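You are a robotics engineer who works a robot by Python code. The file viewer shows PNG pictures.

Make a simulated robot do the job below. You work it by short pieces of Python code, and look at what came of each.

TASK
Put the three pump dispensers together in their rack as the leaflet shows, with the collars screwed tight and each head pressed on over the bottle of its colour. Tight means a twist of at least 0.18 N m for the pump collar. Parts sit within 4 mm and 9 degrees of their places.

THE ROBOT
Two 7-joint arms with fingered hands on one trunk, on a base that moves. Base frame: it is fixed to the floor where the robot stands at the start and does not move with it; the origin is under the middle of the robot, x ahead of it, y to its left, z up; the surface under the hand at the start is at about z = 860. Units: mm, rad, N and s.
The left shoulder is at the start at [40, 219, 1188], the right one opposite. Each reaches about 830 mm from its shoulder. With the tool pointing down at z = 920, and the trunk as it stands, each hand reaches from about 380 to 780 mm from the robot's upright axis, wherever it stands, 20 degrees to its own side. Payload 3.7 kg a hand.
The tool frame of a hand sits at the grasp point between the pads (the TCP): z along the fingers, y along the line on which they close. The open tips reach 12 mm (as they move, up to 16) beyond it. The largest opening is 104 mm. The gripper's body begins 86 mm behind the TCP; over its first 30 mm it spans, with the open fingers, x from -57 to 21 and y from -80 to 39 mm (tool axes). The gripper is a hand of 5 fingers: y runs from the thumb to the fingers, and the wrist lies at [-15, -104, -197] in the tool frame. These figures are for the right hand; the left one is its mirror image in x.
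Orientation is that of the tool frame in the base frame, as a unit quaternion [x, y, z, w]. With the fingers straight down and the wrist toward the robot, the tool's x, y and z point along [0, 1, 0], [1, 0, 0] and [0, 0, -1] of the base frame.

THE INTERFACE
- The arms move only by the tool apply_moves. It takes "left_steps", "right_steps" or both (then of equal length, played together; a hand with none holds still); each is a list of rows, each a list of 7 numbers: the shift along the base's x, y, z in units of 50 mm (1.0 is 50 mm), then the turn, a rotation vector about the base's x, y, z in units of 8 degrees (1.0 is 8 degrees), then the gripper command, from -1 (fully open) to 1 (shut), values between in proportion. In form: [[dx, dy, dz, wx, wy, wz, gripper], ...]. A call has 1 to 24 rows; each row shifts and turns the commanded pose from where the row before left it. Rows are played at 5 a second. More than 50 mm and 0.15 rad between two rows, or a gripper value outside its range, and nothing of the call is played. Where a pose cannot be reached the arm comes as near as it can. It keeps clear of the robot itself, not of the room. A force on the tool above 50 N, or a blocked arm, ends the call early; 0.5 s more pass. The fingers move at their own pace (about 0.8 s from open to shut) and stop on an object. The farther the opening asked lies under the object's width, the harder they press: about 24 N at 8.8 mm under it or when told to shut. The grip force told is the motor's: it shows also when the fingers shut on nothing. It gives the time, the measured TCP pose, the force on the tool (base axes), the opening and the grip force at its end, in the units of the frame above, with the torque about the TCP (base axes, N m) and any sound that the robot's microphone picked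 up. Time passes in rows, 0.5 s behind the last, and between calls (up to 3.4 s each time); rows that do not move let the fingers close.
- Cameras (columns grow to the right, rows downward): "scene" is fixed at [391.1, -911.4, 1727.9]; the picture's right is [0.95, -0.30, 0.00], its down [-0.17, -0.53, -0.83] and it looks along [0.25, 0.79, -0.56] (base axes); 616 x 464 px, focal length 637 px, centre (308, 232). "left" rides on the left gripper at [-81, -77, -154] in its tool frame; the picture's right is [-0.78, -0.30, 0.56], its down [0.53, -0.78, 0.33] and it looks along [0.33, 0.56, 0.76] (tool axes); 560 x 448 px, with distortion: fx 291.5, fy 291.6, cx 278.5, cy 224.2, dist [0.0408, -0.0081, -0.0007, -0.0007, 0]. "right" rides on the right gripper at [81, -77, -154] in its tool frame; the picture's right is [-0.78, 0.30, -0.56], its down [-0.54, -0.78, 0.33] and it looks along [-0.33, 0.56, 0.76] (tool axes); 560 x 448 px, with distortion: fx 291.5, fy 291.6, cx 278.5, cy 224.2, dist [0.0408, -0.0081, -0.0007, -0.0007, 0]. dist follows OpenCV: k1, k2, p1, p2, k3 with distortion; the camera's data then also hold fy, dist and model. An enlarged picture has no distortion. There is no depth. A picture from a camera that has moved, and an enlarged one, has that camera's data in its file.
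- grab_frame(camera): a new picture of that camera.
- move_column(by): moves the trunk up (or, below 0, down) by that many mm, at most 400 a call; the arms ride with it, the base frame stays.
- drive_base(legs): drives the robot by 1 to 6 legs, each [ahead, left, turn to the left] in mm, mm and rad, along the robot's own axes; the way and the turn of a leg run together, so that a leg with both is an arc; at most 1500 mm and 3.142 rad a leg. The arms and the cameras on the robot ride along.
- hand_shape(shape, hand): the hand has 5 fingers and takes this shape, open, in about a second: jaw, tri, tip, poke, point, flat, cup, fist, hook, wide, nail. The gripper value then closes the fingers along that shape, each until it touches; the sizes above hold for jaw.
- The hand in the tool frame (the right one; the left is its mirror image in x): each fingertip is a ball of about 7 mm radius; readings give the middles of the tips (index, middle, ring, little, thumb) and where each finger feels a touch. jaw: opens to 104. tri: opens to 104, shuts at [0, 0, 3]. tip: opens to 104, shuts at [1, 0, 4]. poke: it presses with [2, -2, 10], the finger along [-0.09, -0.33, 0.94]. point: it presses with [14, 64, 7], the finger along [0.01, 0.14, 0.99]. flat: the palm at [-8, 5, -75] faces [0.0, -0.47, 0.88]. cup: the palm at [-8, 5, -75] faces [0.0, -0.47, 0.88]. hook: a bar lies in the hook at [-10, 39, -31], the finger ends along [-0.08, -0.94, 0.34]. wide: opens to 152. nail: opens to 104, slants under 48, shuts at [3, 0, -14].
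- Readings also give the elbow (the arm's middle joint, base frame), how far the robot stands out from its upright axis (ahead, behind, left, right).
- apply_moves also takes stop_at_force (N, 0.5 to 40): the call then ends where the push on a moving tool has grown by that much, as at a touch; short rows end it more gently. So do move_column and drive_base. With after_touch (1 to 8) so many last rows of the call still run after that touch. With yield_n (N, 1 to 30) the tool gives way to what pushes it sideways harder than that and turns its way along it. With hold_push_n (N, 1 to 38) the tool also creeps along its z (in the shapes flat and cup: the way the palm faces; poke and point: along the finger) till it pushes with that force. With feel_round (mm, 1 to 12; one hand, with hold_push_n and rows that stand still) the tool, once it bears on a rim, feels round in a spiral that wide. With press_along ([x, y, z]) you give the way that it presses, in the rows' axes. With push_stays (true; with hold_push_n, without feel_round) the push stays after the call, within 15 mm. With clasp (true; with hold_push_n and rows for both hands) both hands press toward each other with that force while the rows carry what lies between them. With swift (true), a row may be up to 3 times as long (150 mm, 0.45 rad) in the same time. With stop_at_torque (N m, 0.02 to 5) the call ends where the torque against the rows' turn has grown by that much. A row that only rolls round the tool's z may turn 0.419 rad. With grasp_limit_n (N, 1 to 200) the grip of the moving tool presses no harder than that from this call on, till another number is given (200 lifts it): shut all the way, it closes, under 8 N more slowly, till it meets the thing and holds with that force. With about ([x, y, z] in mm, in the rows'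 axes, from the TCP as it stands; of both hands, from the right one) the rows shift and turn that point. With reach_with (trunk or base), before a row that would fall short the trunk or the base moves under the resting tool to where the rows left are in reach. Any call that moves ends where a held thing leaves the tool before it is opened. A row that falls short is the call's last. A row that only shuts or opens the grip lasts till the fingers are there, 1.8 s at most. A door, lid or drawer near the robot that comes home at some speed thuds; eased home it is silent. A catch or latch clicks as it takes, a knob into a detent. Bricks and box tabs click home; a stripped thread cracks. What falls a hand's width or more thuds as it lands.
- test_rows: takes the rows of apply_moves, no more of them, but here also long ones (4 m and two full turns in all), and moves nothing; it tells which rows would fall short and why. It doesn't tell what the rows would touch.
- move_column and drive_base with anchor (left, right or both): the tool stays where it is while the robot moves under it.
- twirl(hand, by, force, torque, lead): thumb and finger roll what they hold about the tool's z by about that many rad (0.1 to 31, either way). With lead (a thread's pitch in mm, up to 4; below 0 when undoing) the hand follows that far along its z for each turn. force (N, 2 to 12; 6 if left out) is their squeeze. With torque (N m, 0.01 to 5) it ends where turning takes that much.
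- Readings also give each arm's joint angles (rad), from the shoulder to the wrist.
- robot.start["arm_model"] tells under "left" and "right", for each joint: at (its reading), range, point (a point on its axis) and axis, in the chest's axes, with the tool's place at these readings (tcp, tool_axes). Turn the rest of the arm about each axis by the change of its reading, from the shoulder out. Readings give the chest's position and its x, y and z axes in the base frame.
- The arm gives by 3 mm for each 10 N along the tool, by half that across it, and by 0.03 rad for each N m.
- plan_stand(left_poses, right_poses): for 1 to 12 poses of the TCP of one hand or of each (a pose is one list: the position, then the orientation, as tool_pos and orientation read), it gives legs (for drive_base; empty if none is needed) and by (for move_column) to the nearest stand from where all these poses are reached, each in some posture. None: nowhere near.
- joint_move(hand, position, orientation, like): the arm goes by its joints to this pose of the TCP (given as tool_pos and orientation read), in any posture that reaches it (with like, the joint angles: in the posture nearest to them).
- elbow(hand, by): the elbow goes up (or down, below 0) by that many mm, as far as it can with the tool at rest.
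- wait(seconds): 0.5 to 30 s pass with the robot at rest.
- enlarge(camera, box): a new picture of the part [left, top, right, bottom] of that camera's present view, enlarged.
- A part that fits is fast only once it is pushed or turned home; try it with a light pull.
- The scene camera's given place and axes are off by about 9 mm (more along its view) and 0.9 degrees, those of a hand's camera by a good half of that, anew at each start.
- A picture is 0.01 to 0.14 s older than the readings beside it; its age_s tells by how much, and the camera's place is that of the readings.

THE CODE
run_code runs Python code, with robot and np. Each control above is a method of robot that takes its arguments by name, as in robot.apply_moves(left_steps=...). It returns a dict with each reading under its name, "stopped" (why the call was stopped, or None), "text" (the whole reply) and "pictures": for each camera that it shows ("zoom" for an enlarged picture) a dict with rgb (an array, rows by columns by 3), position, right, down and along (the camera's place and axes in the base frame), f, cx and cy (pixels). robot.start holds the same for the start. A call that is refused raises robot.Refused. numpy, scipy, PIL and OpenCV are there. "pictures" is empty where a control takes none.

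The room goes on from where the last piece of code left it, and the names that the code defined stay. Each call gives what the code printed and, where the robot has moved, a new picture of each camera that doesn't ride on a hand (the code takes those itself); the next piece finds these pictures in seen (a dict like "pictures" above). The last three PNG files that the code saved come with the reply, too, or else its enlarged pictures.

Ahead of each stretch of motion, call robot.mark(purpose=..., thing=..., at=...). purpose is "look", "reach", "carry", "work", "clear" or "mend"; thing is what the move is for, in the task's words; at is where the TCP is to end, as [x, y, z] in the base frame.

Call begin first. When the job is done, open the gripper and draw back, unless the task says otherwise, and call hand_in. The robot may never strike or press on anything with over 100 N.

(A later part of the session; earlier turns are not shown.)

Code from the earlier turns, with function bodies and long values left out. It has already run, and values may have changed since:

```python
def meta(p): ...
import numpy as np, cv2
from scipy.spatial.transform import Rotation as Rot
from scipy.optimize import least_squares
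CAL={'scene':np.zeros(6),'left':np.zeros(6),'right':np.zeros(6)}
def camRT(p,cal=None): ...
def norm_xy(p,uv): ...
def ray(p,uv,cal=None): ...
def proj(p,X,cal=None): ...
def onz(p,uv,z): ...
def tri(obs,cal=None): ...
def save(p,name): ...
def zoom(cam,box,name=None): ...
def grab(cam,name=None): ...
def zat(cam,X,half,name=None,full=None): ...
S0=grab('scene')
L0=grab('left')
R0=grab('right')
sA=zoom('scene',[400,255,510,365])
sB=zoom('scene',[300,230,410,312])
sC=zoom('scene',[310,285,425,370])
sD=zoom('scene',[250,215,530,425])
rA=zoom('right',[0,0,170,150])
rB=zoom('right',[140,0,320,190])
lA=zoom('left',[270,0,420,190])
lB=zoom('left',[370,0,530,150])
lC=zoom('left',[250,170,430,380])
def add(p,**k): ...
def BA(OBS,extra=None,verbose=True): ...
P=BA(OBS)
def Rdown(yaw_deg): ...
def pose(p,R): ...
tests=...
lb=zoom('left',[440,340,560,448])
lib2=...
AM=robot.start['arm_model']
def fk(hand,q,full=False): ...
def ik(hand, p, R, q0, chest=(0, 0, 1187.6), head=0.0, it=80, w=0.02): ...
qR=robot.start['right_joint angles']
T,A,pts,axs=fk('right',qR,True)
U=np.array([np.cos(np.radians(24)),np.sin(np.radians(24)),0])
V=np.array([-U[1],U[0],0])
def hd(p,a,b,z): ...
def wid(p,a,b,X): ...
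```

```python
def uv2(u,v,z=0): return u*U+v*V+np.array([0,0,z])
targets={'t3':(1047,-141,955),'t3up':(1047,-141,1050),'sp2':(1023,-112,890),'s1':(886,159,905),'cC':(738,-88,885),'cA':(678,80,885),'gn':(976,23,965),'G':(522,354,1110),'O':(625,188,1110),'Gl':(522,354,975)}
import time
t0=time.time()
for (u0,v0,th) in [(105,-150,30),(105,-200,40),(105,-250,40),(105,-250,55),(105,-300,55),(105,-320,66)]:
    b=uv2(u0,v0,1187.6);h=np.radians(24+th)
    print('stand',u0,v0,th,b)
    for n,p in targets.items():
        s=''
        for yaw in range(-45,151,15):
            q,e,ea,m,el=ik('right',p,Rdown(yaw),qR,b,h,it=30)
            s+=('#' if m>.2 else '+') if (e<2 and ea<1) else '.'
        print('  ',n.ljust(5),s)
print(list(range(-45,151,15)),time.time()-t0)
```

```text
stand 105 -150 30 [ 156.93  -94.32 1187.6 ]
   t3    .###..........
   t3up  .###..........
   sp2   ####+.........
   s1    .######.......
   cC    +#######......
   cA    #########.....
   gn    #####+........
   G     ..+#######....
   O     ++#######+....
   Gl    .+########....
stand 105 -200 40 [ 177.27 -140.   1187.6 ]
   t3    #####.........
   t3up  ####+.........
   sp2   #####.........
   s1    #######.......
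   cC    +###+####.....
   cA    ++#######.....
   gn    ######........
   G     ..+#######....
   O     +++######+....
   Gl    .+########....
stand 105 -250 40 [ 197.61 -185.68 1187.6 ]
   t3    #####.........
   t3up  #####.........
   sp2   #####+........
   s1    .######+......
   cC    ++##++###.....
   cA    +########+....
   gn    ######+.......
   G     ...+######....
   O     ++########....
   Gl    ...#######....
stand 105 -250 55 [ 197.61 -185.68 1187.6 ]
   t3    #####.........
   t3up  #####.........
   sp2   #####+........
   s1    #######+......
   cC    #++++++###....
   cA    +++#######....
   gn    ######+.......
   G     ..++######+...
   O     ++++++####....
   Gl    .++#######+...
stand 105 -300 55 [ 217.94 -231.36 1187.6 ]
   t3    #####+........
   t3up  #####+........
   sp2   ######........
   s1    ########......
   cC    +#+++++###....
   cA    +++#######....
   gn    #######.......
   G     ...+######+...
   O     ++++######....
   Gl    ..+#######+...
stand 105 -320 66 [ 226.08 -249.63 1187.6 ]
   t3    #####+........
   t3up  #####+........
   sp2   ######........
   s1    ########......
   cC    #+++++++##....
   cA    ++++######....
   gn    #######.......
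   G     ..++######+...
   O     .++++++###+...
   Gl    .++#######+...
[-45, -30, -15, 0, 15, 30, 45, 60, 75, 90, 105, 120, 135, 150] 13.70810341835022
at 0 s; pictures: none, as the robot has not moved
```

```python
lib3=r'''
from scipy.ndimage import gaussian_filter, map_coordinates
from scipy.optimize import minimize
def circ(X,r,n=72,a0=0,a1=360):
    a=np.radians(np.linspace(a0,a1,n,endpoint=False));return np.array(X)+np.c_[r*np.cos(a),r*np.sin(a),0*a]
def grads(p,s=1.5):
    im=np.sqrt(p['rgb'].astype(float)+4)
    return [(gaussian_filter(im[...,c],s,order=(0,1)),gaussian_filter(im[...,c],s,order=(1,0))) for c in range(3)]
def escore(G,pts,nrm):
    g=sum((map_coordinates(gx,[pts[...,1],pts[...,0]],order=1)*nrm[...,0]+map_coordinates(gy,[pts[...,1],pts[...,0]],order=1)*nrm[...,1])**2 for gx,gy in G)
    return (g**0.3).mean(-1)
def fitc(p,X,model,search=3.0):
    # model: list of (radius, dz); returns the pixel of X's refined place
    X=np.array(X,float);A,t=camRT(p);ppm=p['f']/((X-t)@A[:,2])
    G=grads(p,max(1.0,0.22*ppm));pts=[];nr=[]
    for r,dz in model:
        c=proj(p,circ(X+[0,0,dz],r));tg=np.roll(c,-1,0)-np.roll(c,1,0);tg/=np.linalg.norm(tg,axis=1)[:,None]
        pts.append(c);nr.append(np.c_[tg[:,1],-tg[:,0]])
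    pts=np.vstack(pts);nr=np.vstack(nr)
    g=np.linspace(-search*ppm,search*ppm,41);off=np.array(np.meshgrid(g,g)).reshape(2,-1).T
    sc=escore(G,pts[None]+off[:,None],nr[None]);o=off[sc.argmax()]
    o=minimize(lambda o:-escore(G,pts+o,nr),o,method='Nelder-Mead',options=dict(initial_simplex=[o,o+[1,0],o+[0,1]],xatol=.05)).x
    return proj(p,X)+o,pts+o,ppm
def tile(p,c,pts=None,half=100,size=200,label=''):
    M=np.array([[size/2/half,0,size/2-c[0]*size/2/half],[0,size/2/half,size/2-c[1]*size/2/half]])
    im=cv2.warpAffine(p['rgb'],M,(size,size),flags=cv2.INTER_AREA if half>size/2 else cv2.INTER_CUBIC)
    if pts is not None:
        for q in pts:
            x,y=M@[q[0],q[1],1]
            if 0<=x<size-.5 and 0<=y<size-.5: im[int(round(y)),int(round(x))]=(255,0,0) if im[int(round(y)),int(round(x)),0]<170 or im[int(round(y)),int(round(x)),1]>150 else (0,0,255)
    cv2.putText(im,label,(2,12),0,.45,(255,255,0),1);return im
def mont(ts,name,cols=5):
    s=ts[0].shape;ts=list(ts)+[np.zeros(s,np.uint8)]*(-len(ts)%cols) if len(ts)>cols else ts
    save(np.vstack([np.hstack(ts[i:i+cols]) for i in range(0,len(ts),cols)]),name)
MOD={'n':[(13.8,0),(10.1,0)],'b':[(9.2,0),(7.1,0),(13.5,-8)],'c':[(13.1,0),(5.5,0)],'h':[(13.8,0)],'t':[(5.7,0)],'s':[(3.4,0)],'sp':[(5.3,0)]}
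def kind(n):
    if n[:2]=='sp':return 'sp'
    if n in('gn','on','pn') or n[0]=='N':return 'n'
    if n in('gh','oh','ph'):return 'h'
    return n[0].lower()
def inview(full,X,m=12):
    A,t=camRT(full);Y=(np.array(X)-t)@A
    if Y[2]<=0 or np.hypot(Y[0],Y[1])/Y[2]>1.4:return False
    u,v=proj(full,X);H,W=full['rgb'].shape[:2];return m<u<W-m and m<v<H-m
def meas(cam,items,name='m.png',search=3.,cols=5,size=200):
    full=grab(cam);out={};ts=[]
    for n,X in items.items():
        if not inview(full,X):continue
        p=zat(cam,X,full['rgb'].shape[1]/12,full=full)
        uv,pts,ppm=fitc(p,X,MOD[kind(n)],search)
        out[n]=(p,uv);ts.append(tile(p,uv,pts,22*ppm,size,n+' %.1f'%(np.linalg.norm(uv-proj(p,X))/ppm)))
    if ts:mont(ts,name,cols)
    return out
'''
open('lib3.py','w').write(lib3);exec(lib3)
P['b2']=(P['b1']+P['b3'])/2
mS=meas('scene',P,'a.png');mR=meas('right',P,'b.png');mL=meas('left',P,'c.png')
```

```text
at 0 s; pictures: a.png, b.png, c.png
```

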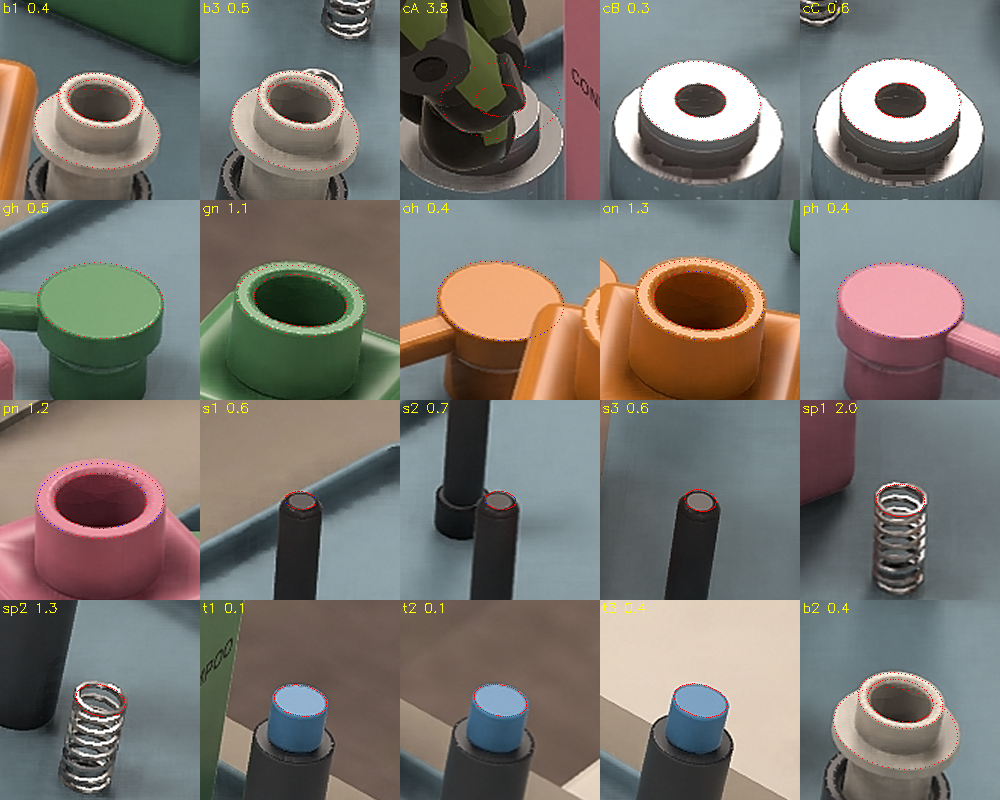

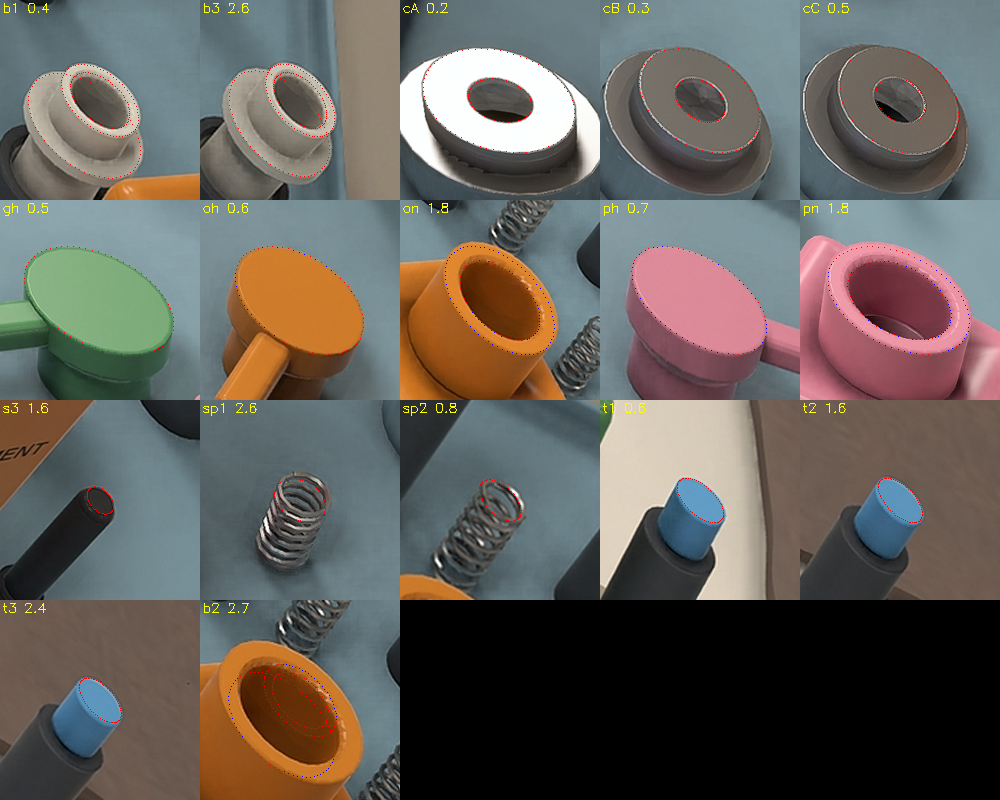

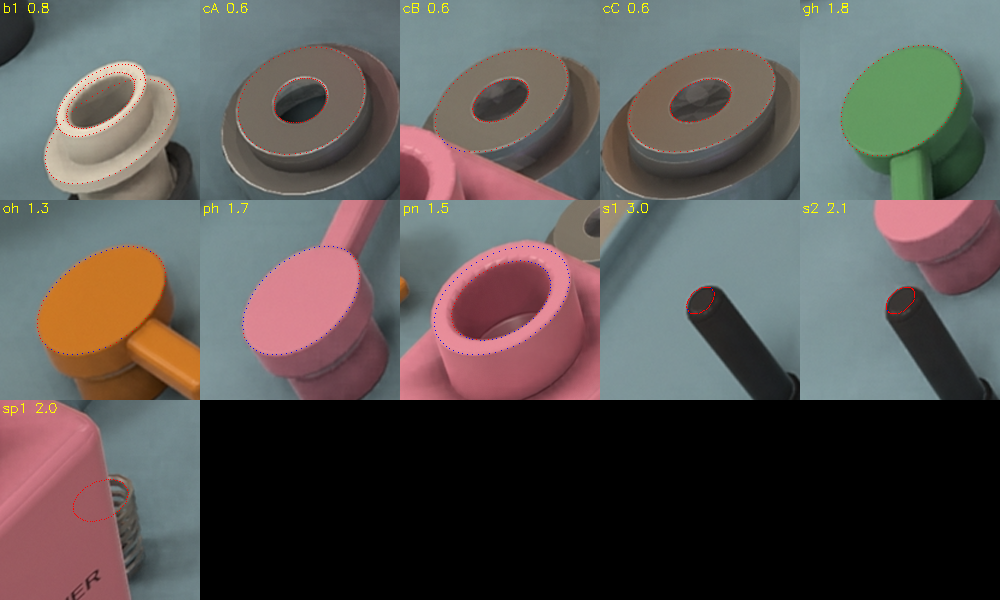

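```python
OB=[]
def keep(m,skip=()):
    for n,(p,uv) in m.items():
        if n not in skip: OB.append((n,p,uv))
keep(mS,['cA','sp1','sp2']);keep(mR,['b2','sp1','sp2']);keep(mL,['sp1'])
GROUPS=[['b1','b2','b3'],['cA','cB','cC'],['gh','oh','ph'],['gn','on','pn'],['s1','s2','s3'],['t1','t2','t3']]
def eqz(D):
    r=[]
    for g in GROUPS:
        z=[D[n][2] for n in g if n in D]
        r+=[(a-np.mean(z))/0.15 for a in z]
    return r
P1=BA(OB,eqz)
```

```text
scene [ 1.92  0.39 -2.19] [ 0.21  1.33 -0.34]
left [ 2.97 -0.12 -0.44] [-0.19  0.2   0.05]
right [-1.35 -1.97 -3.02] [-0.02 -0.15  0.1 ]
b1 [915.83 -64.98 921.83] [('s', 0.2), ('r', 0.3), ('l', 0.2)]
b3 [ 965.58 -177.9   921.83] [('s', 0.2), ('r', 0.2)]
cA [675.68  80.68 896.65] [('r', 0.1), ('l', 0.1)]
cB [801.1  -41.03 896.65] [('s', 0.2), ('r', 0.7), ('l', 0.5)]
cC [738.36 -87.33 896.64] [('s', 0.6), ('r', 0.4), ('l', 0.2)]
gh [802.63 113.1  895.26] [('s', 0.1), ('r', 0.2), ('l', 0.3)]
oh [869.62  11.26 895.26] [('s', 0.4), ('r', 0.3), ('l', 0.2)]
on [ 839.44 -113.39  993.47] [('s', 0.6), ('r', 0.3)]
ph [921.87  92.41 895.27] [('s', 0.4), ('r', 0.1), ('l', 0.4)]
pn [711.82  21.56 993.45] [('s', 0.5), ('r', 0.4), ('l', 0.5)]
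s1 [888.23 162.06 916.08] [('s', 0.5), ('l', 0.6)]
s2 [874.59 112.29 916.06] [('s', 0.4), ('l', 0.5)]
s3 [ 865.58 -165.08  916.07] [('s', 0.1), ('r', 0.1)]
t1 [997.64 -28.98 958.03] [('s', 0.4), ('r', 0.6)]
t2 [1022.7   -85.43  958.04] [('s', 0.3), ('r', 0.3)]
t3 [1047.6  -141.9   958.05] [('s', 0.4), ('r', 0.6)]
at 0 s; pictures: none, as the robot has not moved
```

```python
lD=zoom('left',[320,180,420,280]);lE=zoom('left',[270,240,370,390]);sF=zoom('scene',[200,245,280,305])
a=tri([(lD,(331,146)),(sF,(322,200))]);b=tri([(lD,(243,307)),(sF,(157,113))]);c=tri([(lD,(438,125)),(sF,(353,357))]);print(a,b,c, np.linalg.norm(a-b))
zt=(a[2]+b[2])/2
def sq(p,uvs,z):
    Q=np.array([onz(p,uv,z) for uv in uvs]);e=np.roll(Q,-1,0)-Q
    print(Q.mean(0),np.linalg.norm(e,axis=1),np.degrees(np.arctan2(e[:,1],e[:,0]))%90)
sq(lD,[(178,89),(331,146),(243,307),(98,234)],zt);sq(lD,[(182,105),(310,154),(236,290),(116,230)],zt)
sq(lE,[(273,39),(368,89),(310,197),(221,138)],zt)
print([onz(lE,uv,zt) for uv in [(187,198),(277,263)]])
# bottle outline overlays
def boxpts(c,yaw,s,z0,z1,n=25):
    Rz=Rot.from_euler('z',yaw,degrees=True);t=np.linspace(-1,1,n);o=[]
    for z in (z0,z1):
        for sg in(-1,1):
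            o+=list(np.c_[t*s/2,0*t+sg*s/2,0*t+z]);o+=list(np.c_[0*t+sg*s/2,t*s/2,0*t+z])
    for sx in(-1,1):
        for sy in(-1,1): o+=list(np.c_[0*t+sx*s/2,0*t+sy*s/2,z0+(t+1)/2*(z1-z0)])
    return Rz.apply(np.array(o))+[c[0],c[1],0]
P1['gn']=onz(*mS['gn'],993.45);P1['b2']=onz(*mS['b2'],921.83);print(P1['gn'],P1['b2'])
from scipy.spatial import ConvexHull
def rbox_hull(p,c,yaw,s,z0,z1,r=4.):
    g=np.array([[np.cos(a)*np.cos(e),np.sin(a)*np.cos(e),np.sin(e)] for a in np.linspace(0,6.28,24) for e in np.linspace(-1.57,1.57,9)])*r
    cs=np.array([[sx*(s/2-r),sy*(s/2-r),z] for sx in(-1,1) for sy in(-1,1) for z in(z0+r,z1-r)])
    X=Rot.from_euler('z',yaw,degrees=True).apply((cs[:,None]+g[None]).reshape(-1,3))+[c[0],c[1],0]
    uv=proj(p,X);h=uv[ConvexHull(uv).vertices];h=np.vstack([h,h[:1]]);d=np.r_[0,np.cumsum(np.linalg.norm(np.diff(h,axis=0),axis=1))];t=np.linspace(0,d[-1],300,endpoint=False)
    pts=np.c_[np.interp(t,d,h[:,0]),np.interp(t,d,h[:,1])];tg=np.roll(pts,-1,0)-np.roll(pts,1,0);tg/=np.linalg.norm(tg,axis=1)[:,None]
    return pts,np.c_[tg[:,1],-tg[:,0]]
ts=[];BY={}
for n,y0 in (('gn',38),('pn',12),('on',58)):
    ps=[zat(c,P1[n]-[0,0,65],55 if c=='scene' else 70) for c in ('scene','right','left')];Gs=[grads(p,2.) for p in ps]
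    f=lambda x:-sum(escore(G,*rbox_hull(p,P1[n],x[0],x[1],x[2],x[3],x[4])) for p,G in zip(ps,Gs))
    x0=np.array([y0,50,870,978,4.]);s=minimize(f,x0,method='Nelder-Mead',options=dict(initial_simplex=np.vstack([x0,x0+np.eye(5)*1.5]),maxfev=250));print(n,s.x);BY[n]=s.x
    for p in ps:
        pts,_=rbox_hull(p,P1[n],*s.x);ts.append(tile(p,pts.mean(0),pts,230,330))
mont(ts,'a.png',3)
```

```text
[615.34 145.19 908.13] [580.66 197.36 908.86] [615.18 112.65 878.36] 62.65140617634965
[623.93 188.15 908.49] [62.97 62.42 63.05 61.5 ] [32.99 33.15 32.15 33.08]
[623.64 188.51 908.49] [52.98 53.08 52.1  52.22] [32.92 33.28 31.96 34.26]
[569.79 270.82 908.49] [61.9  61.34 61.01 60.96] [34.19 33.6  33.84 34.43]
[array([557.98, 344.82, 908.49]), array([506.21, 308.96, 908.49])]
[977.45  25.77 993.45] [ 940.56 -121.48  921.83]
gn [ 38.43  51.35 869.87 975.3    3.51]
pn [ 12.52  51.68 872.58 976.86   5.3 ]
on [ 56.52  51.78 871.75 976.87   5.55]
at 0 s; pictures: a.png
```

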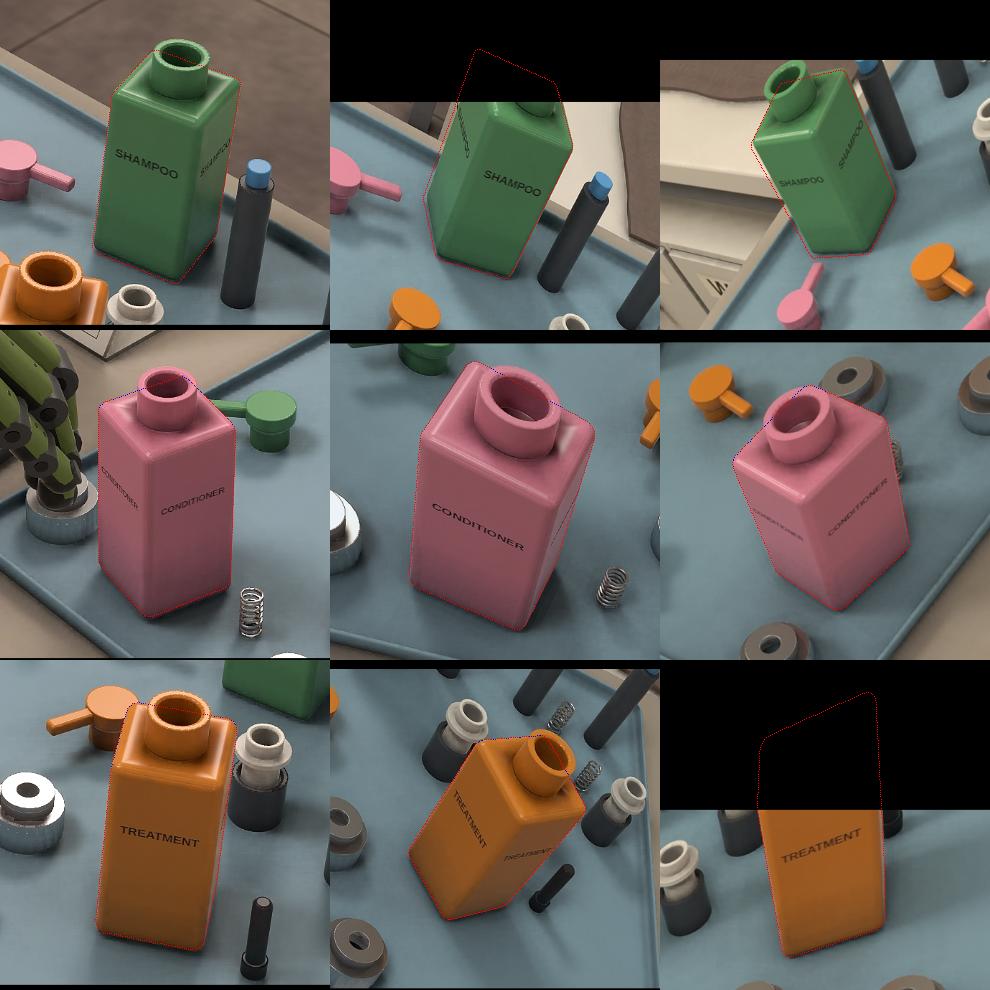

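```python
for nm,X in (('leaf BR',tri([(S0,(289,256)),(L0,(323,191))])),('leaf TR',tri([(S0,(336,132)),(L0,(182,85))])),('leaf BL',onz(L0,(205,364),870))): print(nm,X,X@U,X@V)
def show(r,h='right'):
    print('t',r['time'],'stop',r['stopped'],'pos',r[h+'_tool_pos'],'yaw %.1f tilt %.2f'%yawtilt(r[h+'_orientation']),'F',r[h+'_contact_force'],'M',r[h+'_moment'],'gap',r[h+'_finger_gap'],r[h+'_gripper_force'])
def yawtilt(q):
    A=Rot.from_quat(q).as_matrix();return np.degrees(np.arctan2(A[1,1],A[0,1])),np.degrees(np.arccos(-A[2,2]))
D=uv2(92,-225)[:2]-[-1.1,1.6];phi=np.radians(72)
c,s=np.cos(-phi/2+0.004),np.sin(-phi/2+0.004);v=(phi/2)/np.sin(phi/2)*np.array([[c,-s],[s,c]])@D;print(D,v)
robot.mark(purpose='reach',thing='green bottle',at=[977,26,962])
r=robot.drive_base(legs=[[float(v[0]),float(v[1]),float(phi)]]);print(r['text'])
r=robot.hand_shape(shape='tri',hand='right');print(r['right_fingertips'],r['right_tool_pos'])
R1=grab('right','a.png');L1=grab('left','b.png')
```

```text
leaf BR [740.27 214.57 870.64] 763.5439282499067 -105.07788497270093
leaf TR [ 869.61  281.28 1132.24] 908.8383611533391 -96.74217717648001
leaf BL [554.21 583.27 870.  ] 743.5373494910187 307.42883764821806
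[ 176.66 -169.73] [  47.17 -257.6 ]
time: 3.8
left_tool_pos: [133.4, 350.3, 1173.0]
left_orientation: [0.161, 0.987, -0.001, 0.0]
left_contact_force: [0.1, -0.4, -0.9]
left_moment: [0.01, 0.01, 0.01]
left_finger_gap: 103.6
left_gripper_force: 0.1
left_shape: jaw
left_fingertips: [[-5.7, 57.9, 3.1], [10.4, 58.7, 3.2], [28.0, 60.2, 0.4], [43.2, 56.6, -18.6], [0.3, -58.1, 1.8]]
left_joint angles: [1.578, 0.815, -0.922, 1.929, 1.216, -1.847, 0.922]
left_elbow: [-152.6, 221.1, 1202.8]
right_tool_pos: [517.9, 273.7, 1127.9]
right_orientation: [0.161, 0.987, -0.001, 0.0]
right_contact_force: [0.6, 0.6, 0.8]
right_moment: [-0.04, -0.03, 0.0]
right_finger_gap: 103.6
right_gripper_force: 0.2
right_shape: jaw
right_fingertips: [[6.7, 58.2, 3.4], [-10.9, 59.1, 3.3], [-27.7, 59.4, -0.4], [-43.4, 57.5, -19.7], [0.1, -59.5, 1.8]]
right_joint angles: [1.398, 0.648, -0.853, 1.813, -2.159, 1.827, -2.29]
right_elbow: [653.4, -15.8, 1156.9]
trunk travel left (down, up): [-425.0, 46.0]
robot x, y, heading: [177.9, -172.7, 1.241]
stands out: [606.0, 325.0, 517.0, 476.0]
chest position: [180.2, -169.5, 1187.5]
chest axes: [[0.3184, 0.948, -0.0027], [-0.948, 0.3184, -0.0002], [0.0007, 0.0027, 1.0]]
[[7.6, 58.1, 3.0], [-9.4, 59.2, 3.3], [-24.9, -7.4, -50.3], [-36.9, -9.7, -54.7], [0.3, -60.6, 1.7]] [517.7, 273.5, 1128.0]
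at 5 s; pictures: scene, a.png, b.png
```

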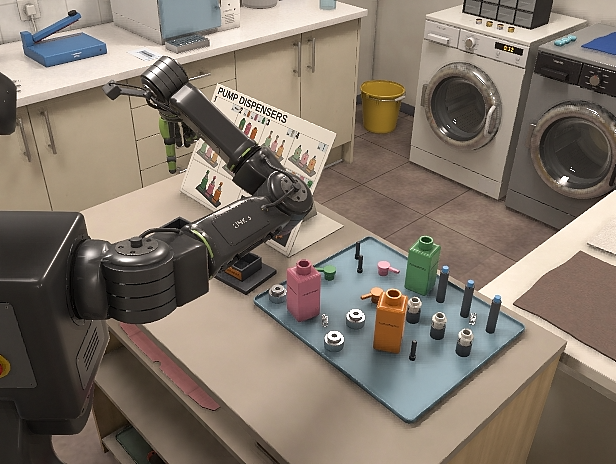

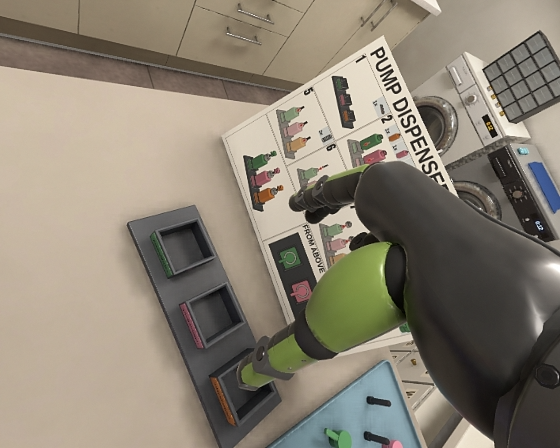

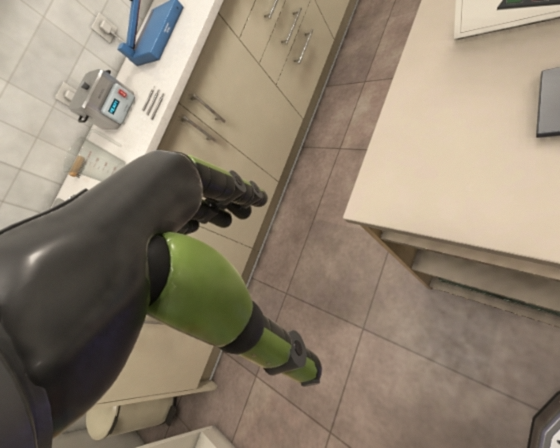

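```python
PK={'O':np.array([623.7,188.3,908.5]),'P':np.array([569.8,270.8,908.5]),'G':np.array([515.5,353,908.5])}
pk={n:zat('right',X,47,full=R1) for n,X in PK.items()}
def sqpts(c,yaw,s,n=20,m=.85):
    t=np.linspace(-m,m,n);o=[];d=[]
    for k in range(4):
        Rz=Rot.from_euler('z',yaw+90*k,degrees=True);o.append(Rz.apply(np.c_[0*t+s/2,t*s/2,0*t])+c);d.append(np.tile(Rz.apply([0,1,0]),(n,1)))
    return np.vstack(o),np.vstack(d)
ts=[]
for n,p in pk.items():
    pts=np.vstack([proj(p,sqpts(PK[n],33.3,s)[0]) for s in(62,53.5)]);ts.append(tile(p,proj(p,PK[n]),pts,220,480,n))
mont(ts,'a.png',3)
zoom('right',[230,130,320,220],'b.png');zoom('right',[255,215,345,315],'c.png')
```

```text
at 5 s; pictures: a.png, b.png, c.png
```

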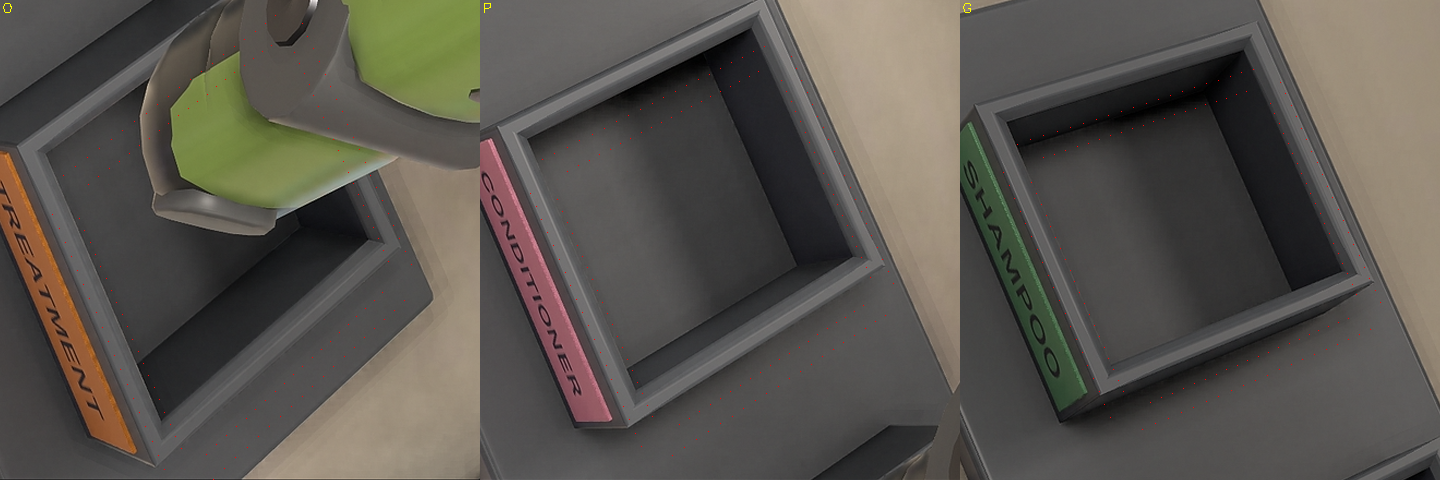

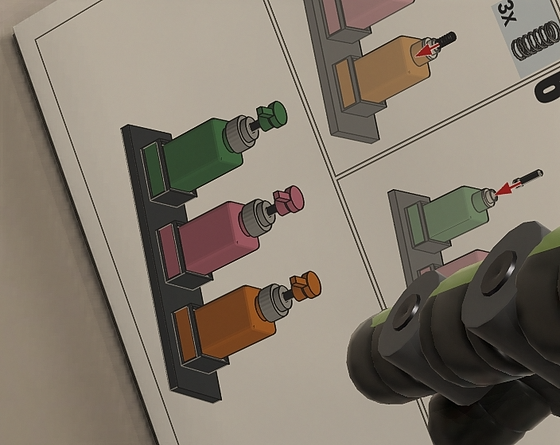

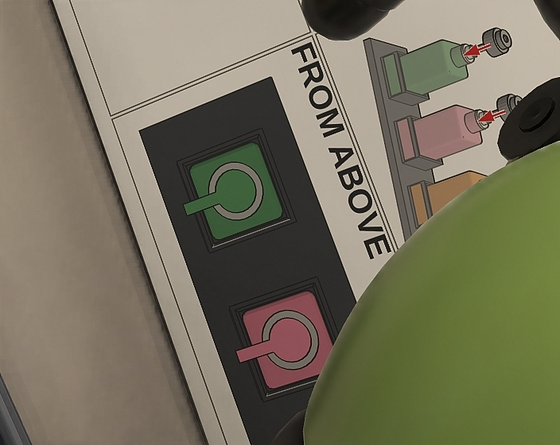

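```python
lib4=r'''
CAL['T0']=np.zeros(6)   # old (before the drive) frame -> present readings: shift, rotvec about (800,0,900)
C0=np.array([800,0,900.])
def camRT(p,cal=None):
    cal=cal or CAL;c=cal[p['cam']]
    if '_A' not in p:
        A=np.array([p['right'],p['down'],p['along']]).T;u,s,vt=np.linalg.svd(A);p['_A']=u@vt
    A=p['_A'];A2=A@cv2.Rodrigues(c[3:].copy())[0];t=np.array(p['position'])+A@c[:3]
    if p['cam']=='scene' or p.get('ep')==0:
        R_=cv2.Rodrigues(cal['T0'][3:].copy())[0];A2=R_@A2;t=R_@(t-C0)+C0+cal['T0'][:3]
    return A2,t
def BA(OBS,extra=None,verbose=True):
    names=sorted({n for n,_,_ in OBS if len({(p['cam'],tuple(np.round(np.array(p['position'])/20))) for m,p,_ in OBS if m==n})>1})
    X0=np.array([tri([(p,uv) for m,p,uv in OBS if m==n]) for n in names])
    cams=['scene','left','right','T0']
    sig={'scene':[5,5,8,.012,.012,.012],'left':[3,3,4,.005,.005,.005],'right':[3,3,4,.005,.005,.005],'T0':[15,15,.5,.001,.001,.02]}
    use=[(names.index(n),p,uv,(0.8 if p['cam']=='scene' else 1.2) if not n.startswith('K') else 2.5) for n,p,uv in OBS if n in names]
    def f(x):
        cal={c:x[6*i:6*i+6] for i,c in enumerate(cams)};X=x[24:].reshape(-1,3)
        r=[x[6*i:6*i+6]/sig[c] for i,c in enumerate(cams)]
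        for i,p,uv,s in use: r.append((proj(p,X[i],cal)-uv)/s)
        if extra: r.append(np.array(extra(dict(zip(names,X)))))
        return np.concatenate(r)
    x0=np.r_[np.concatenate([CAL[c] for c in cams]),X0.ravel()]
    s=least_squares(f,x0,loss='soft_l1',x_scale=np.r_[np.tile([1,1,1,.002,.002,.002],4),np.ones(X0.size)],max_nfev=40)
    for i,c in enumerate(cams): CAL[c]=s.x[6*i:6*i+6]
    P=dict(zip(names,s.x[24:].reshape(-1,3)))
    if verbose:
        for c in cams: print(c,CAL[c][:3],np.degrees(CAL[c][3:]))
        for n in names: print(n,P[n],' '.join(p['cam'][0]+'%.1f'%np.linalg.norm(proj(p,P[n])-uv) for m,p,uv in OBS if m==n))
    return P
'''
open('lib4.py','w').write(lib4);exec(lib4)
for n,p,uv in OB:
    if p['cam']!='scene':p['ep']=0
for p in (lA,lB,lC,lD,lE,rA,rB,L0,R0):p['ep']=0
def untile(p,c,xy,half,size): return np.array(c)+(np.array(xy,float)-size/2)*2*half/size
def addK(p,pre,**k):
    for n,uv in k.items(): OB.append(('K'+pre+n,p,np.array(uv,float)))
for n,off,cs in (('G',960,dict(FL=(978,104),BL=(1255,22),BR=(1373,283),FR=(1100,395))),('P',480,dict(FL=(499,125),BR=(884,265),FR=(629,428))),('O',0,dict(FL=(18,150),BR=(402,246),FR=(157,464)))):
    p=pk[n];c=proj(p,PK[n]);addK(p,n,**{k:untile(p,c,(v[0]-off,v[1]),220,480) for k,v in cs.items()})
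addK(lD,'O',BR=(178,89),FR=(331,146),FL=(243,307),BL=(98,234));addK(lE,'P',BR=(273,39),FR=(368,89),FL=(310,197),BL=(221,138));addK(lE,'G',BR=(187,198),FR=(277,263))
addK(sF,'O',FR=(322,200),FL=(157,113))
P2=BA(OB,eqz,False);print(CAL['T0'][:3],np.degrees(CAL['T0'][3:]))
m=meas('right',{n:P2[n] for n in('s1','s2','gh','ph','cA')},'a.png',search=6)
m2=meas('scene',{n:P2[n] for n in('cA',)},'b.png')
```

```text
[-5.52  5.17  0.01] [ 0.    0.01 -0.18]
at 5 s; pictures: a.png, b.png
```

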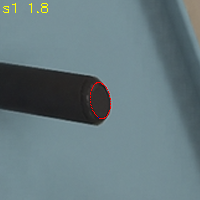

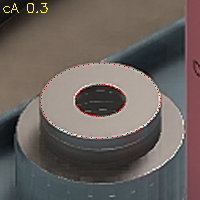

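```python
keep(m);keep(m2)
P2=BA(OB,eqz)
P2['gn']=onz(*mS['gn'],P2['pn'][2]);P2['b2']=onz(*mS['b2'],P2['b1'][2]);print(P2['gn'],P2['b2'])
lib5=r'''
from scipy.spatial.transform import Slerp
from scipy.interpolate import PchipInterpolator
ST={}
def upd(r):
    ST['r']=r;return r
def cur(h='right'):
    r=ST['r'];return np.array(r[h+'_tool_pos']),Rot.from_quat(r[h+'_orientation'])
def gval(gap): return float(np.clip(1-2*gap/104.,-1,1))
def path(wps,h='right',step=42.,ang=7.5,start=None,g0=None,ease=True,corner=25.):
    # wps: list of (pos,Rot,grip); a smooth path through them (corners rounded); returns rows
    p0,R0_=start or CMD[h][:2];g0=CMD[h][2] if g0 is None else g0
    Ps=np.array([p0]+[np.array(w[0],float) for w in wps]);Rs=Rot.concatenate([R0_]+[w[1] for w in wps]);Gs=[g0]+[w[2] for w in wps]
    d=np.array([max(np.linalg.norm(Ps[i+1]-Ps[i])/step,np.degrees((Rs[i+1]*Rs[i].inv()).magnitude())/ang,1e-3) for i in range(len(wps))])
    s=np.r_[0,np.cumsum(d)];L=s[-1];sl=Slerp(s,Rs)
    N=int(np.ceil(L+(1.0 if ease and L>2 else 0)))
    w=np.ones(N)
    if ease and N>=4:w[0]=.55;w[-1]=.45
    t=np.clip(np.r_[0,np.cumsum(w)]/w.sum()*L,0,L)
    k=corner/step
    def at(x):
        kk=min(k,x,L-x);xs=x+np.linspace(-kk,kk,9);return np.array([np.interp(xs,s,Ps[:,j]).mean() for j in range(3)])
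    pp=np.array([at(x) for x in t]);rr=sl(t);gg=np.interp(t,s,Gs)
    return [list((pp[i+1]-pp[i])/50)+list(np.degrees((rr[i+1]*rr[i].inv()).as_rotvec())/8)+[float(gg[i+1])] for i in range(N)]
def play(rows,h='right',quiet=False,**k):
    rows=[[float(x) for x in r] for r in rows]
    nch=int(np.ceil(len(rows)/24));sz=int(np.ceil(len(rows)/nch))
    for i in range(0,len(rows),sz):
        ch=rows[i:i+sz];r=upd(robot.apply_moves(**{h+'_steps':ch},**k))
        p,R_,g=CMD[h]
        for w in ch: p=p+50*np.array(w[:3]);R_=Rot.from_rotvec(np.radians(8*np.array(w[3:6])))*R_
        CMD[h]=[p,R_,ch[-1][6]]
        if r['stopped'] or 'hold_push_n' in k or 'yield_n' in k:
            CMD[h]=[*cur(h),ch[-1][6]]
            if r['stopped']:break
    if not quiet:show(r,h)
    return r
def go(wps,h='right',step=42.,ang=7.5,corner=25.,**k): return play(path(wps,h,step,ang,corner=corner),h,**k)
def test(wps,h='right'):
    rows=[[float(x) for x in r] for r in path(wps,h,step=60,ang=10,ease=False)]
    if len(rows)>24: rows=[[float(x) for x in r] for r in path(wps,h,step=60*len(rows)/22,ang=10*len(rows)/22,ease=False)]
    print(robot.test_rows(**{h+'_steps':rows})['text'])
def A3(*a): return np.array(a,float)
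def Z(z): return np.array([0,0,z],float)
def xy(p,z): return np.array([p[0],p[1],z],float)
'''
open('lib5.py','w').write(lib5);exec(lib5)
upd(r);CMD={'right':[*cur('right'),-1.],'left':[*cur('left'),-1.]}
g=P2['gn']
test([(A3(740,80,1120),Rdown(52),-1),(xy(g,1050)-[10,0,0],Rdown(37),-.6),(xy(g,960),Rdown(37),-.6),(xy(g,1110),Rdown(37),-.6),(A3(660,130,1110),Rdown(35),-.6),(A3(510,360,1050),Rdown(33),-.6),(A3(510,360,965),Rdown(33),-.6)])
```

```text
scene [ 3.71  0.49 -1.48] [ 0.16  1.17 -0.23]
left [ 2.82  0.27 -0.5 ] [-0.25  0.43  0.12]
right [-1.23 -1.44 -4.27] [-0.23 -0.15 -0.01]
T0 [-3.54  5.06 -0.08] [ 0.02  0.02 -0.05]
KGBR [554.59 350.02 906.5 ] r0.5 l1.3
KGFR [504.18 318.17 897.11] r0.0 l0.0
KOBR [662.96 183.62 907.47] r0.9 l1.4
KOFL [575.11 201.31 909.27] r0.3 l1.1 s0.6
KOFR [609.87 149.53 908.15] r0.2 l1.8 s1.1
KPBR [607.19 266.57 909.87] r0.4 l1.0
KPFL [524.26 286.69 899.46] r0.7 l1.7
KPFR [555.71 232.25 908.9 ] r0.3 l0.7
b1 [909.39 -61.06 921.2 ] s0.1 r0.3 l0.2
b3 [ 958.93 -173.92  921.21] s0.1 r0.2
cA [669.85  84.91 896.33] r0.3 l0.7 s0.5
cB [794.91 -36.97 896.33] s0.2 r0.7 l0.3
cC [732.28 -83.12 896.33] s0.3 r0.6 l0.2
gh [796.45 116.96 894.84] s0.2 r0.3 l0.3
oh [863.23  15.12 894.81] s0.3 r0.4 l0.4
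on [ 833.48 -109.23  993.03] s0.1 r0.2
ph [915.12  95.95 894.85] s0.1 r0.1 l0.2
pn [706.35  25.95 993.  ] s0.1 r0.2 l0.2
s1 [881.64 165.6  915.62] s0.1 l0.8 r0.4
s2 [868.28 115.96 915.58] s0.2 l0.7
s3 [ 859.28 -160.97  915.62] s0.2 r0.3
t1 [991.19 -25.18 957.12] s0.2 r0.7
t2 [1016.04  -81.61  957.14] s0.2 r0.4
t3 [1040.82 -137.99  957.17] s0.2 r0.7
[970.75  28.93 993.  ] [ 934.06 -117.48  921.2 ]
every row is in reach
right fingertips at the last pose, as now bent (base frame): [[554.0, 396.0, 964.0], [565.0, 383.0, 963.0], [518.0, 333.0, 1017.0], [523.0, 322.0, 1022.0], [460.0, 325.0, 965.0]]
at 5 s; pictures: scene
```

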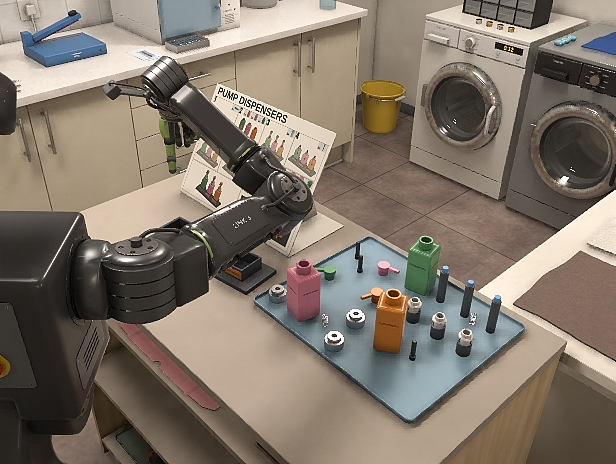

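```python
robot.mark(purpose='reach',thing='green bottle',at=[971,29,961])
r=go([(A3(760,90,1100),Rdown(52),-.9),(xy(g,1025),Rdown(37),gval(80))])
print(r['right_fingertips'],r['right_joint angles'],r['right_elbow'],r['chest position'],CMD['right'][0])
R2=grab('right','a.png')
m=meas('right',P2,'b.png',search=4)
```

```text
t 8.8 stop None pos [972.6, 27.1, 1028.8] yaw 37.3 tilt 0.23 F [0.0, 0.1, 0.7] M [0.0, 0.03, 0.01] gap 78.5 0.0
[[8.0, 47.9, 3.6], [-9.3, 47.3, 3.5], [-25.2, -6.9, -56.2], [-36.2, -8.4, -61.6], [-0.4, -48.2, 3.2]] [0.946, 1.506, -0.752, 1.223, -1.866, 1.124, -2.824] [712.3, -272.2, 1181.9] [180.6, -171.4, 1187.4] [ 970.75   28.93 1025.  ]
at 9 s; pictures: scene, a.png, b.png
```

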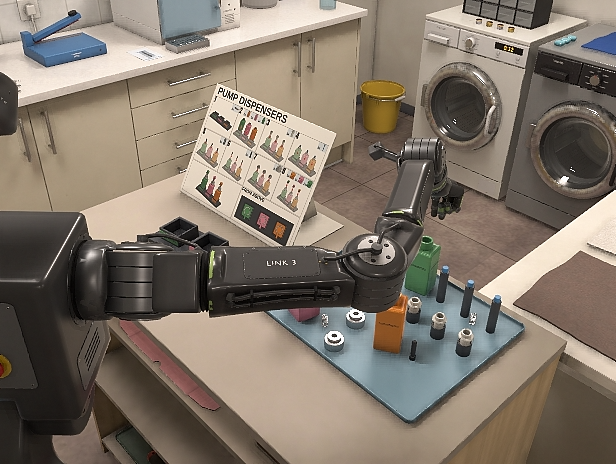

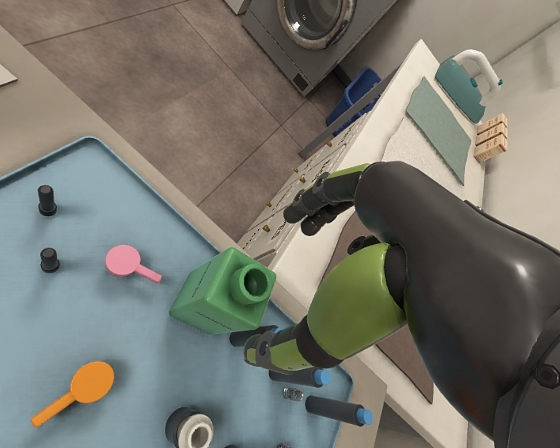

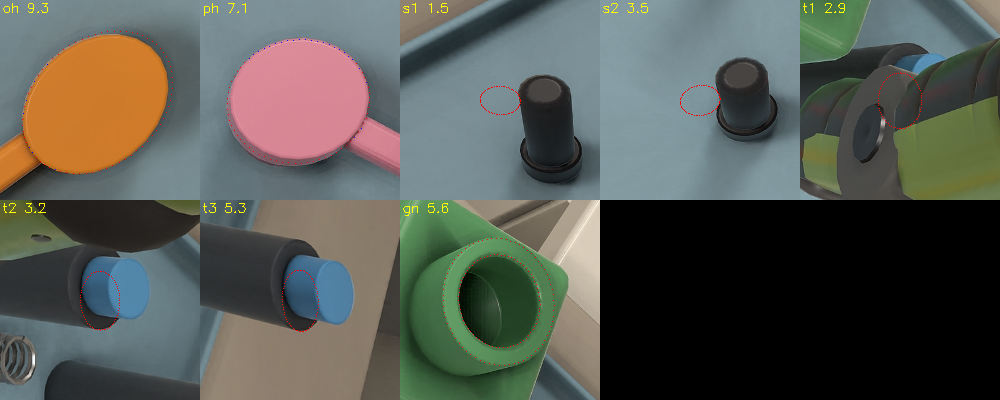

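```python
lib6=r'''
def fitc(p,X,model,search=3.0,scale=True):
    X=np.array(X,float);A,t=camRT(p);ppm=p['f']/((X-t)@A[:,2])
    G=grads(p,max(1.0,0.22*ppm));c0=proj(p,X)
    def shape(c):
        # the model round the point that the ray through pixel c meets at X's depth
        n=norm_xy(p,c);Y=t+A@np.array([n[0],n[1],1])*((X-t)@A[:,2]);pts=[];nr=[]
        for r,dz in model:
            c_=proj(p,circ(Y+[0,0,dz],r));tg=np.roll(c_,-1,0)-np.roll(c_,1,0);tg/=np.linalg.norm(tg,axis=1)[:,None]
            pts.append(c_-c);nr.append(np.c_[tg[:,1],-tg[:,0]])
        return np.vstack(pts),np.vstack(nr)
    pts,nr=shape(c0)
    g=np.linspace(-search*ppm,search*ppm,int(max(31,search*7)));off=np.array(np.meshgrid(g,g)).reshape(2,-1).T
    best=None
    for s in ((.96,1,1.04) if scale else (1,)):
        sc=escore(G,c0+s*pts[None]+off[:,None],nr[None])
        if best is None or sc.max()>best[0]:best=(sc.max(),off[sc.argmax()],s)
    c=c0+best[1];pts,nr=shape(c);x=np.r_[c,best[2]*100]
    x=minimize(lambda x:-escore(G,x[:2]+pts*(x[2]/100 if scale else 1),nr),x,method='Nelder-Mead',options=dict(initial_simplex=np.vstack([x,x+np.eye(3)]),xatol=.05)).x
    p['_s']=x[2]/100 if scale else 1
    return x[:2],x[:2]+pts*p['_s'],ppm
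def meas(cam,items,name='m.png',search=3.,cols=5,size=200,scale=True):
    full=grab(cam);out={};ts=[]
    for n,X in items.items():
        if n[0]=='K' or not inview(full,X):continue
        A,t=camRT(full);half=max(full['rgb'].shape[1]/12,28*full['f']/((np.array(X)-t)@A[:,2]))
        p=zat(cam,X,half,full=full)
        uv,pts,ppm=fitc(p,X,MOD[kind(n)],search,scale)
        out[n]=(p,uv);ts.append(tile(p,uv,pts,22*ppm,size,n+' %.1f x%.3f'%(np.linalg.norm(uv-proj(p,X))/ppm,p['_s'])))
    if ts:mont(ts,name,cols)
    return out
'''
open('lib6.py','w').write(lib6);exec(lib6)
m=meas('right',{n:P2[n] for n in('oh','ph','s1','s2','t2','t3','gn')}|{'b1':P2['b1']+[5,0,0]},'b.png',search=12)
print(meta(R2)); print(ST['r']['text'])
```

```text
{'position': array([ 863.7,   44.8, 1183.6]), 'right': array([ 0.71, -0.44,  0.56]), 'down': array([-0.3 , -0.9 , -0.33]), 'along': array([ 0.64,  0.07, -0.76]), 'f': 291.5, 'cx': 278.5, 'cy': 224.2, 'fy': 291.6, 'dist': array([ 0.04, -0.01, -0.  , -0.  ,  0.  ]), 'model': 'radial', 'age_s': 0.023, 'cam': 'right'}
time: 8.8
left_tool_pos: [135.0, 348.7, 1173.7]
left_orientation: [0.161, 0.987, -0.001, 0.0]
left_contact_force: [-1.1, 0.4, -0.3]
left_moment: [0.0, 0.02, -0.01]
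left_finger_gap: 103.6
left_gripper_force: 0.0
left_shape: jaw
left_fingertips: [[-5.7, 57.9, 3.1], [10.4, 58.7, 3.2], [28.0, 60.2, 0.4], [43.2, 56.6, -18.6], [0.3, -58.1, 1.8]]
left_joint angles: [1.576, 0.817, -0.923, 1.925, 1.216, -1.845, 0.918]
left_elbow: [-152.3, 226.5, 1203.0]
right_tool_pos: [972.6, 27.1, 1028.8]
right_orientation: [0.444, 0.896, -0.002, 0.0]
right_contact_force: [0.0, 0.1, 0.7]
right_moment: [0.0, 0.03, 0.01]
right_finger_gap: 78.5
right_gripper_force: 0.0
right_shape: tri
right_fingertips: [[8.0, 47.9, 3.6], [-9.3, 47.3, 3.5], [-25.2, -6.9, -56.2], [-36.2, -8.4, -61.6], [-0.4, -48.2, 3.2]]
right_joint angles: [0.946, 1.506, -0.752, 1.223, -1.866, 1.124, -2.824]
right_elbow: [712.3, -272.2, 1181.9]
right joints allow a turn about the tool's z of: [1.745, 0.0]
trunk travel left (down, up): [-425.0, 46.0]
robot x, y, heading: [177.9, -172.7, 1.241]
stands out: [557.0, 326.0, 515.0, 753.0]
chest position: [180.6, -171.4, 1187.4]
chest axes: [[0.3184, 0.9479, -0.0017], [-0.9479, 0.3184, 0.0014], [0.0018, 0.0011, 1.0]]
at 9 s; pictures: b.png
```

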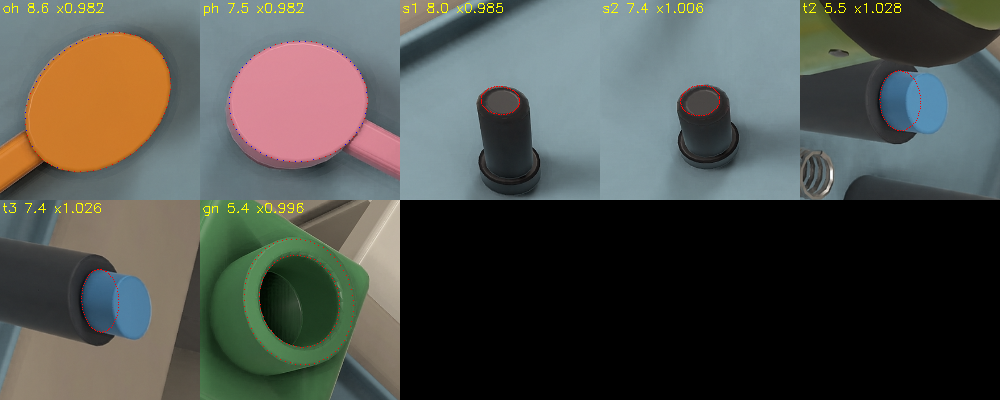

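```python
keep(m,['t2','t3','b1'])
def eqz(D):
    r=[]
    for g_ in GROUPS+[[n for n in D if n[0]=='K']]:
        z=[D[n][2] for n in g_ if n in D]
        r+=[(a-np.mean(z))/0.15 for a in z]
    return r
P3=BA(OB,eqz)
m=meas('right',{n:P3[n] for n in('t2','t3')},'b.png',search=3)
```

```text
scene [  6.53   1.64 -13.76] [ 0.1   1.13 -0.38]
left [ 3.81  1.15 -2.11] [-0.35  0.37 -0.03]
right [-0.07  0.78 -3.17] [-0.1  -0.09 -0.13]
T0 [0.57 3.62 0.24] [ 0.04  0.03 -0.1 ]
KGBR [557.66 349.87 904.26] r0.6 l1.4
KGFR [504.86 315.24 904.25] r0.8 l2.6
KOBR [667.64 182.84 904.25] r0.7 l1.2
KOFL [579.74 200.53 904.27] r1.3 l1.4 s1.9
KOFR [614.6  148.21 904.24] r0.5 l1.8 s1.8
KPBR [612.47 266.62 904.26] r0.5 l1.3
KPFL [525.25 284.82 904.25] r0.9 l2.7
KPFR [559.94 231.64 904.26] r0.3 l0.9
b1 [918.16 -64.05 917.28] s0.1 r0.3 l0.4
b3 [ 968.55 -178.05  917.3 ] s0.1 r0.4
cA [675.6   82.93 892.05] r0.2 l0.5 s0.6
cB [802.31 -39.95 892.06] s0.2 r0.7 l0.3
cC [739.02 -86.74 892.07] s0.4 r0.8 l0.1
gh [803.68 115.68 890.42] s0.3 r0.6 l0.5
gn [979.74  26.61 990.01] s0.7 r0.3
oh [871.56  12.75 890.41] s0.5 r0.8 l0.8 r1.0
on [ 841.31 -112.84  989.97] s0.1 r0.1
ph [923.98  94.76 890.4 ] s0.5 r0.5 l0.1 r0.4
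pn [712.41  23.44 989.94] s0.3 r0.6 l0.3
s1 [889.7  165.11 911.58] s0.2 l0.7 r0.9 r0.2
s2 [875.69 115.22 911.6 ] s2.3 l0.8 r1.0
s3 [ 867.67 -165.14  911.61] s0.1 r0.3
t1 [1000.83  -27.63  953.66] s0.2 r0.8
t2 [1026.11  -84.61  953.69] s0.2 r0.4
t3 [1051.33 -141.55  953.73] s0.2 r0.8
at 9 s; pictures: b.png
```

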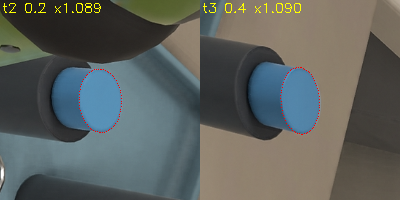

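```python
keep(m);P3['b2']=onz(*mS['b2'],P3['b1'][2])
def fitbottle(ps,c,x0,free=(0,1,2,3,4)):
    Gs=[grads(p,1.6) for p in ps];x0=np.array(x0,float);free=list(free)
    def full(y): x=x0.copy();x[free]=y;return x
    f=lambda y:-sum(escore(G,*rbox_hull(p,np.array(c)[:2]+full(y)[5:7],*full(y)[:5])) for p,G in zip(ps,Gs))
    y0=x0[free];s=minimize(f,y0,method='Nelder-Mead',options=dict(initial_simplex=np.vstack([y0,y0+np.eye(len(y0))*1.2]),maxfev=400));x=full(s.x)
    ts=[]
    for p in ps:
        pts,_=rbox_hull(p,np.array(c)[:2]+x[5:7],*x[:5]);ts.append(tile(p,pts.mean(0),pts,230,460))
    mont(ts,'a.png',3);return x
g=P3['gn']
ps=[zat('right',g-[0,0,50],75),sD]
x=fitbottle(ps,g,[36,52,867,973,5,0,0]);print(x)
```

```text
[ 36.84  52.   866.15 972.48   4.55   0.     0.  ]
at 9 s; pictures: a.png
```

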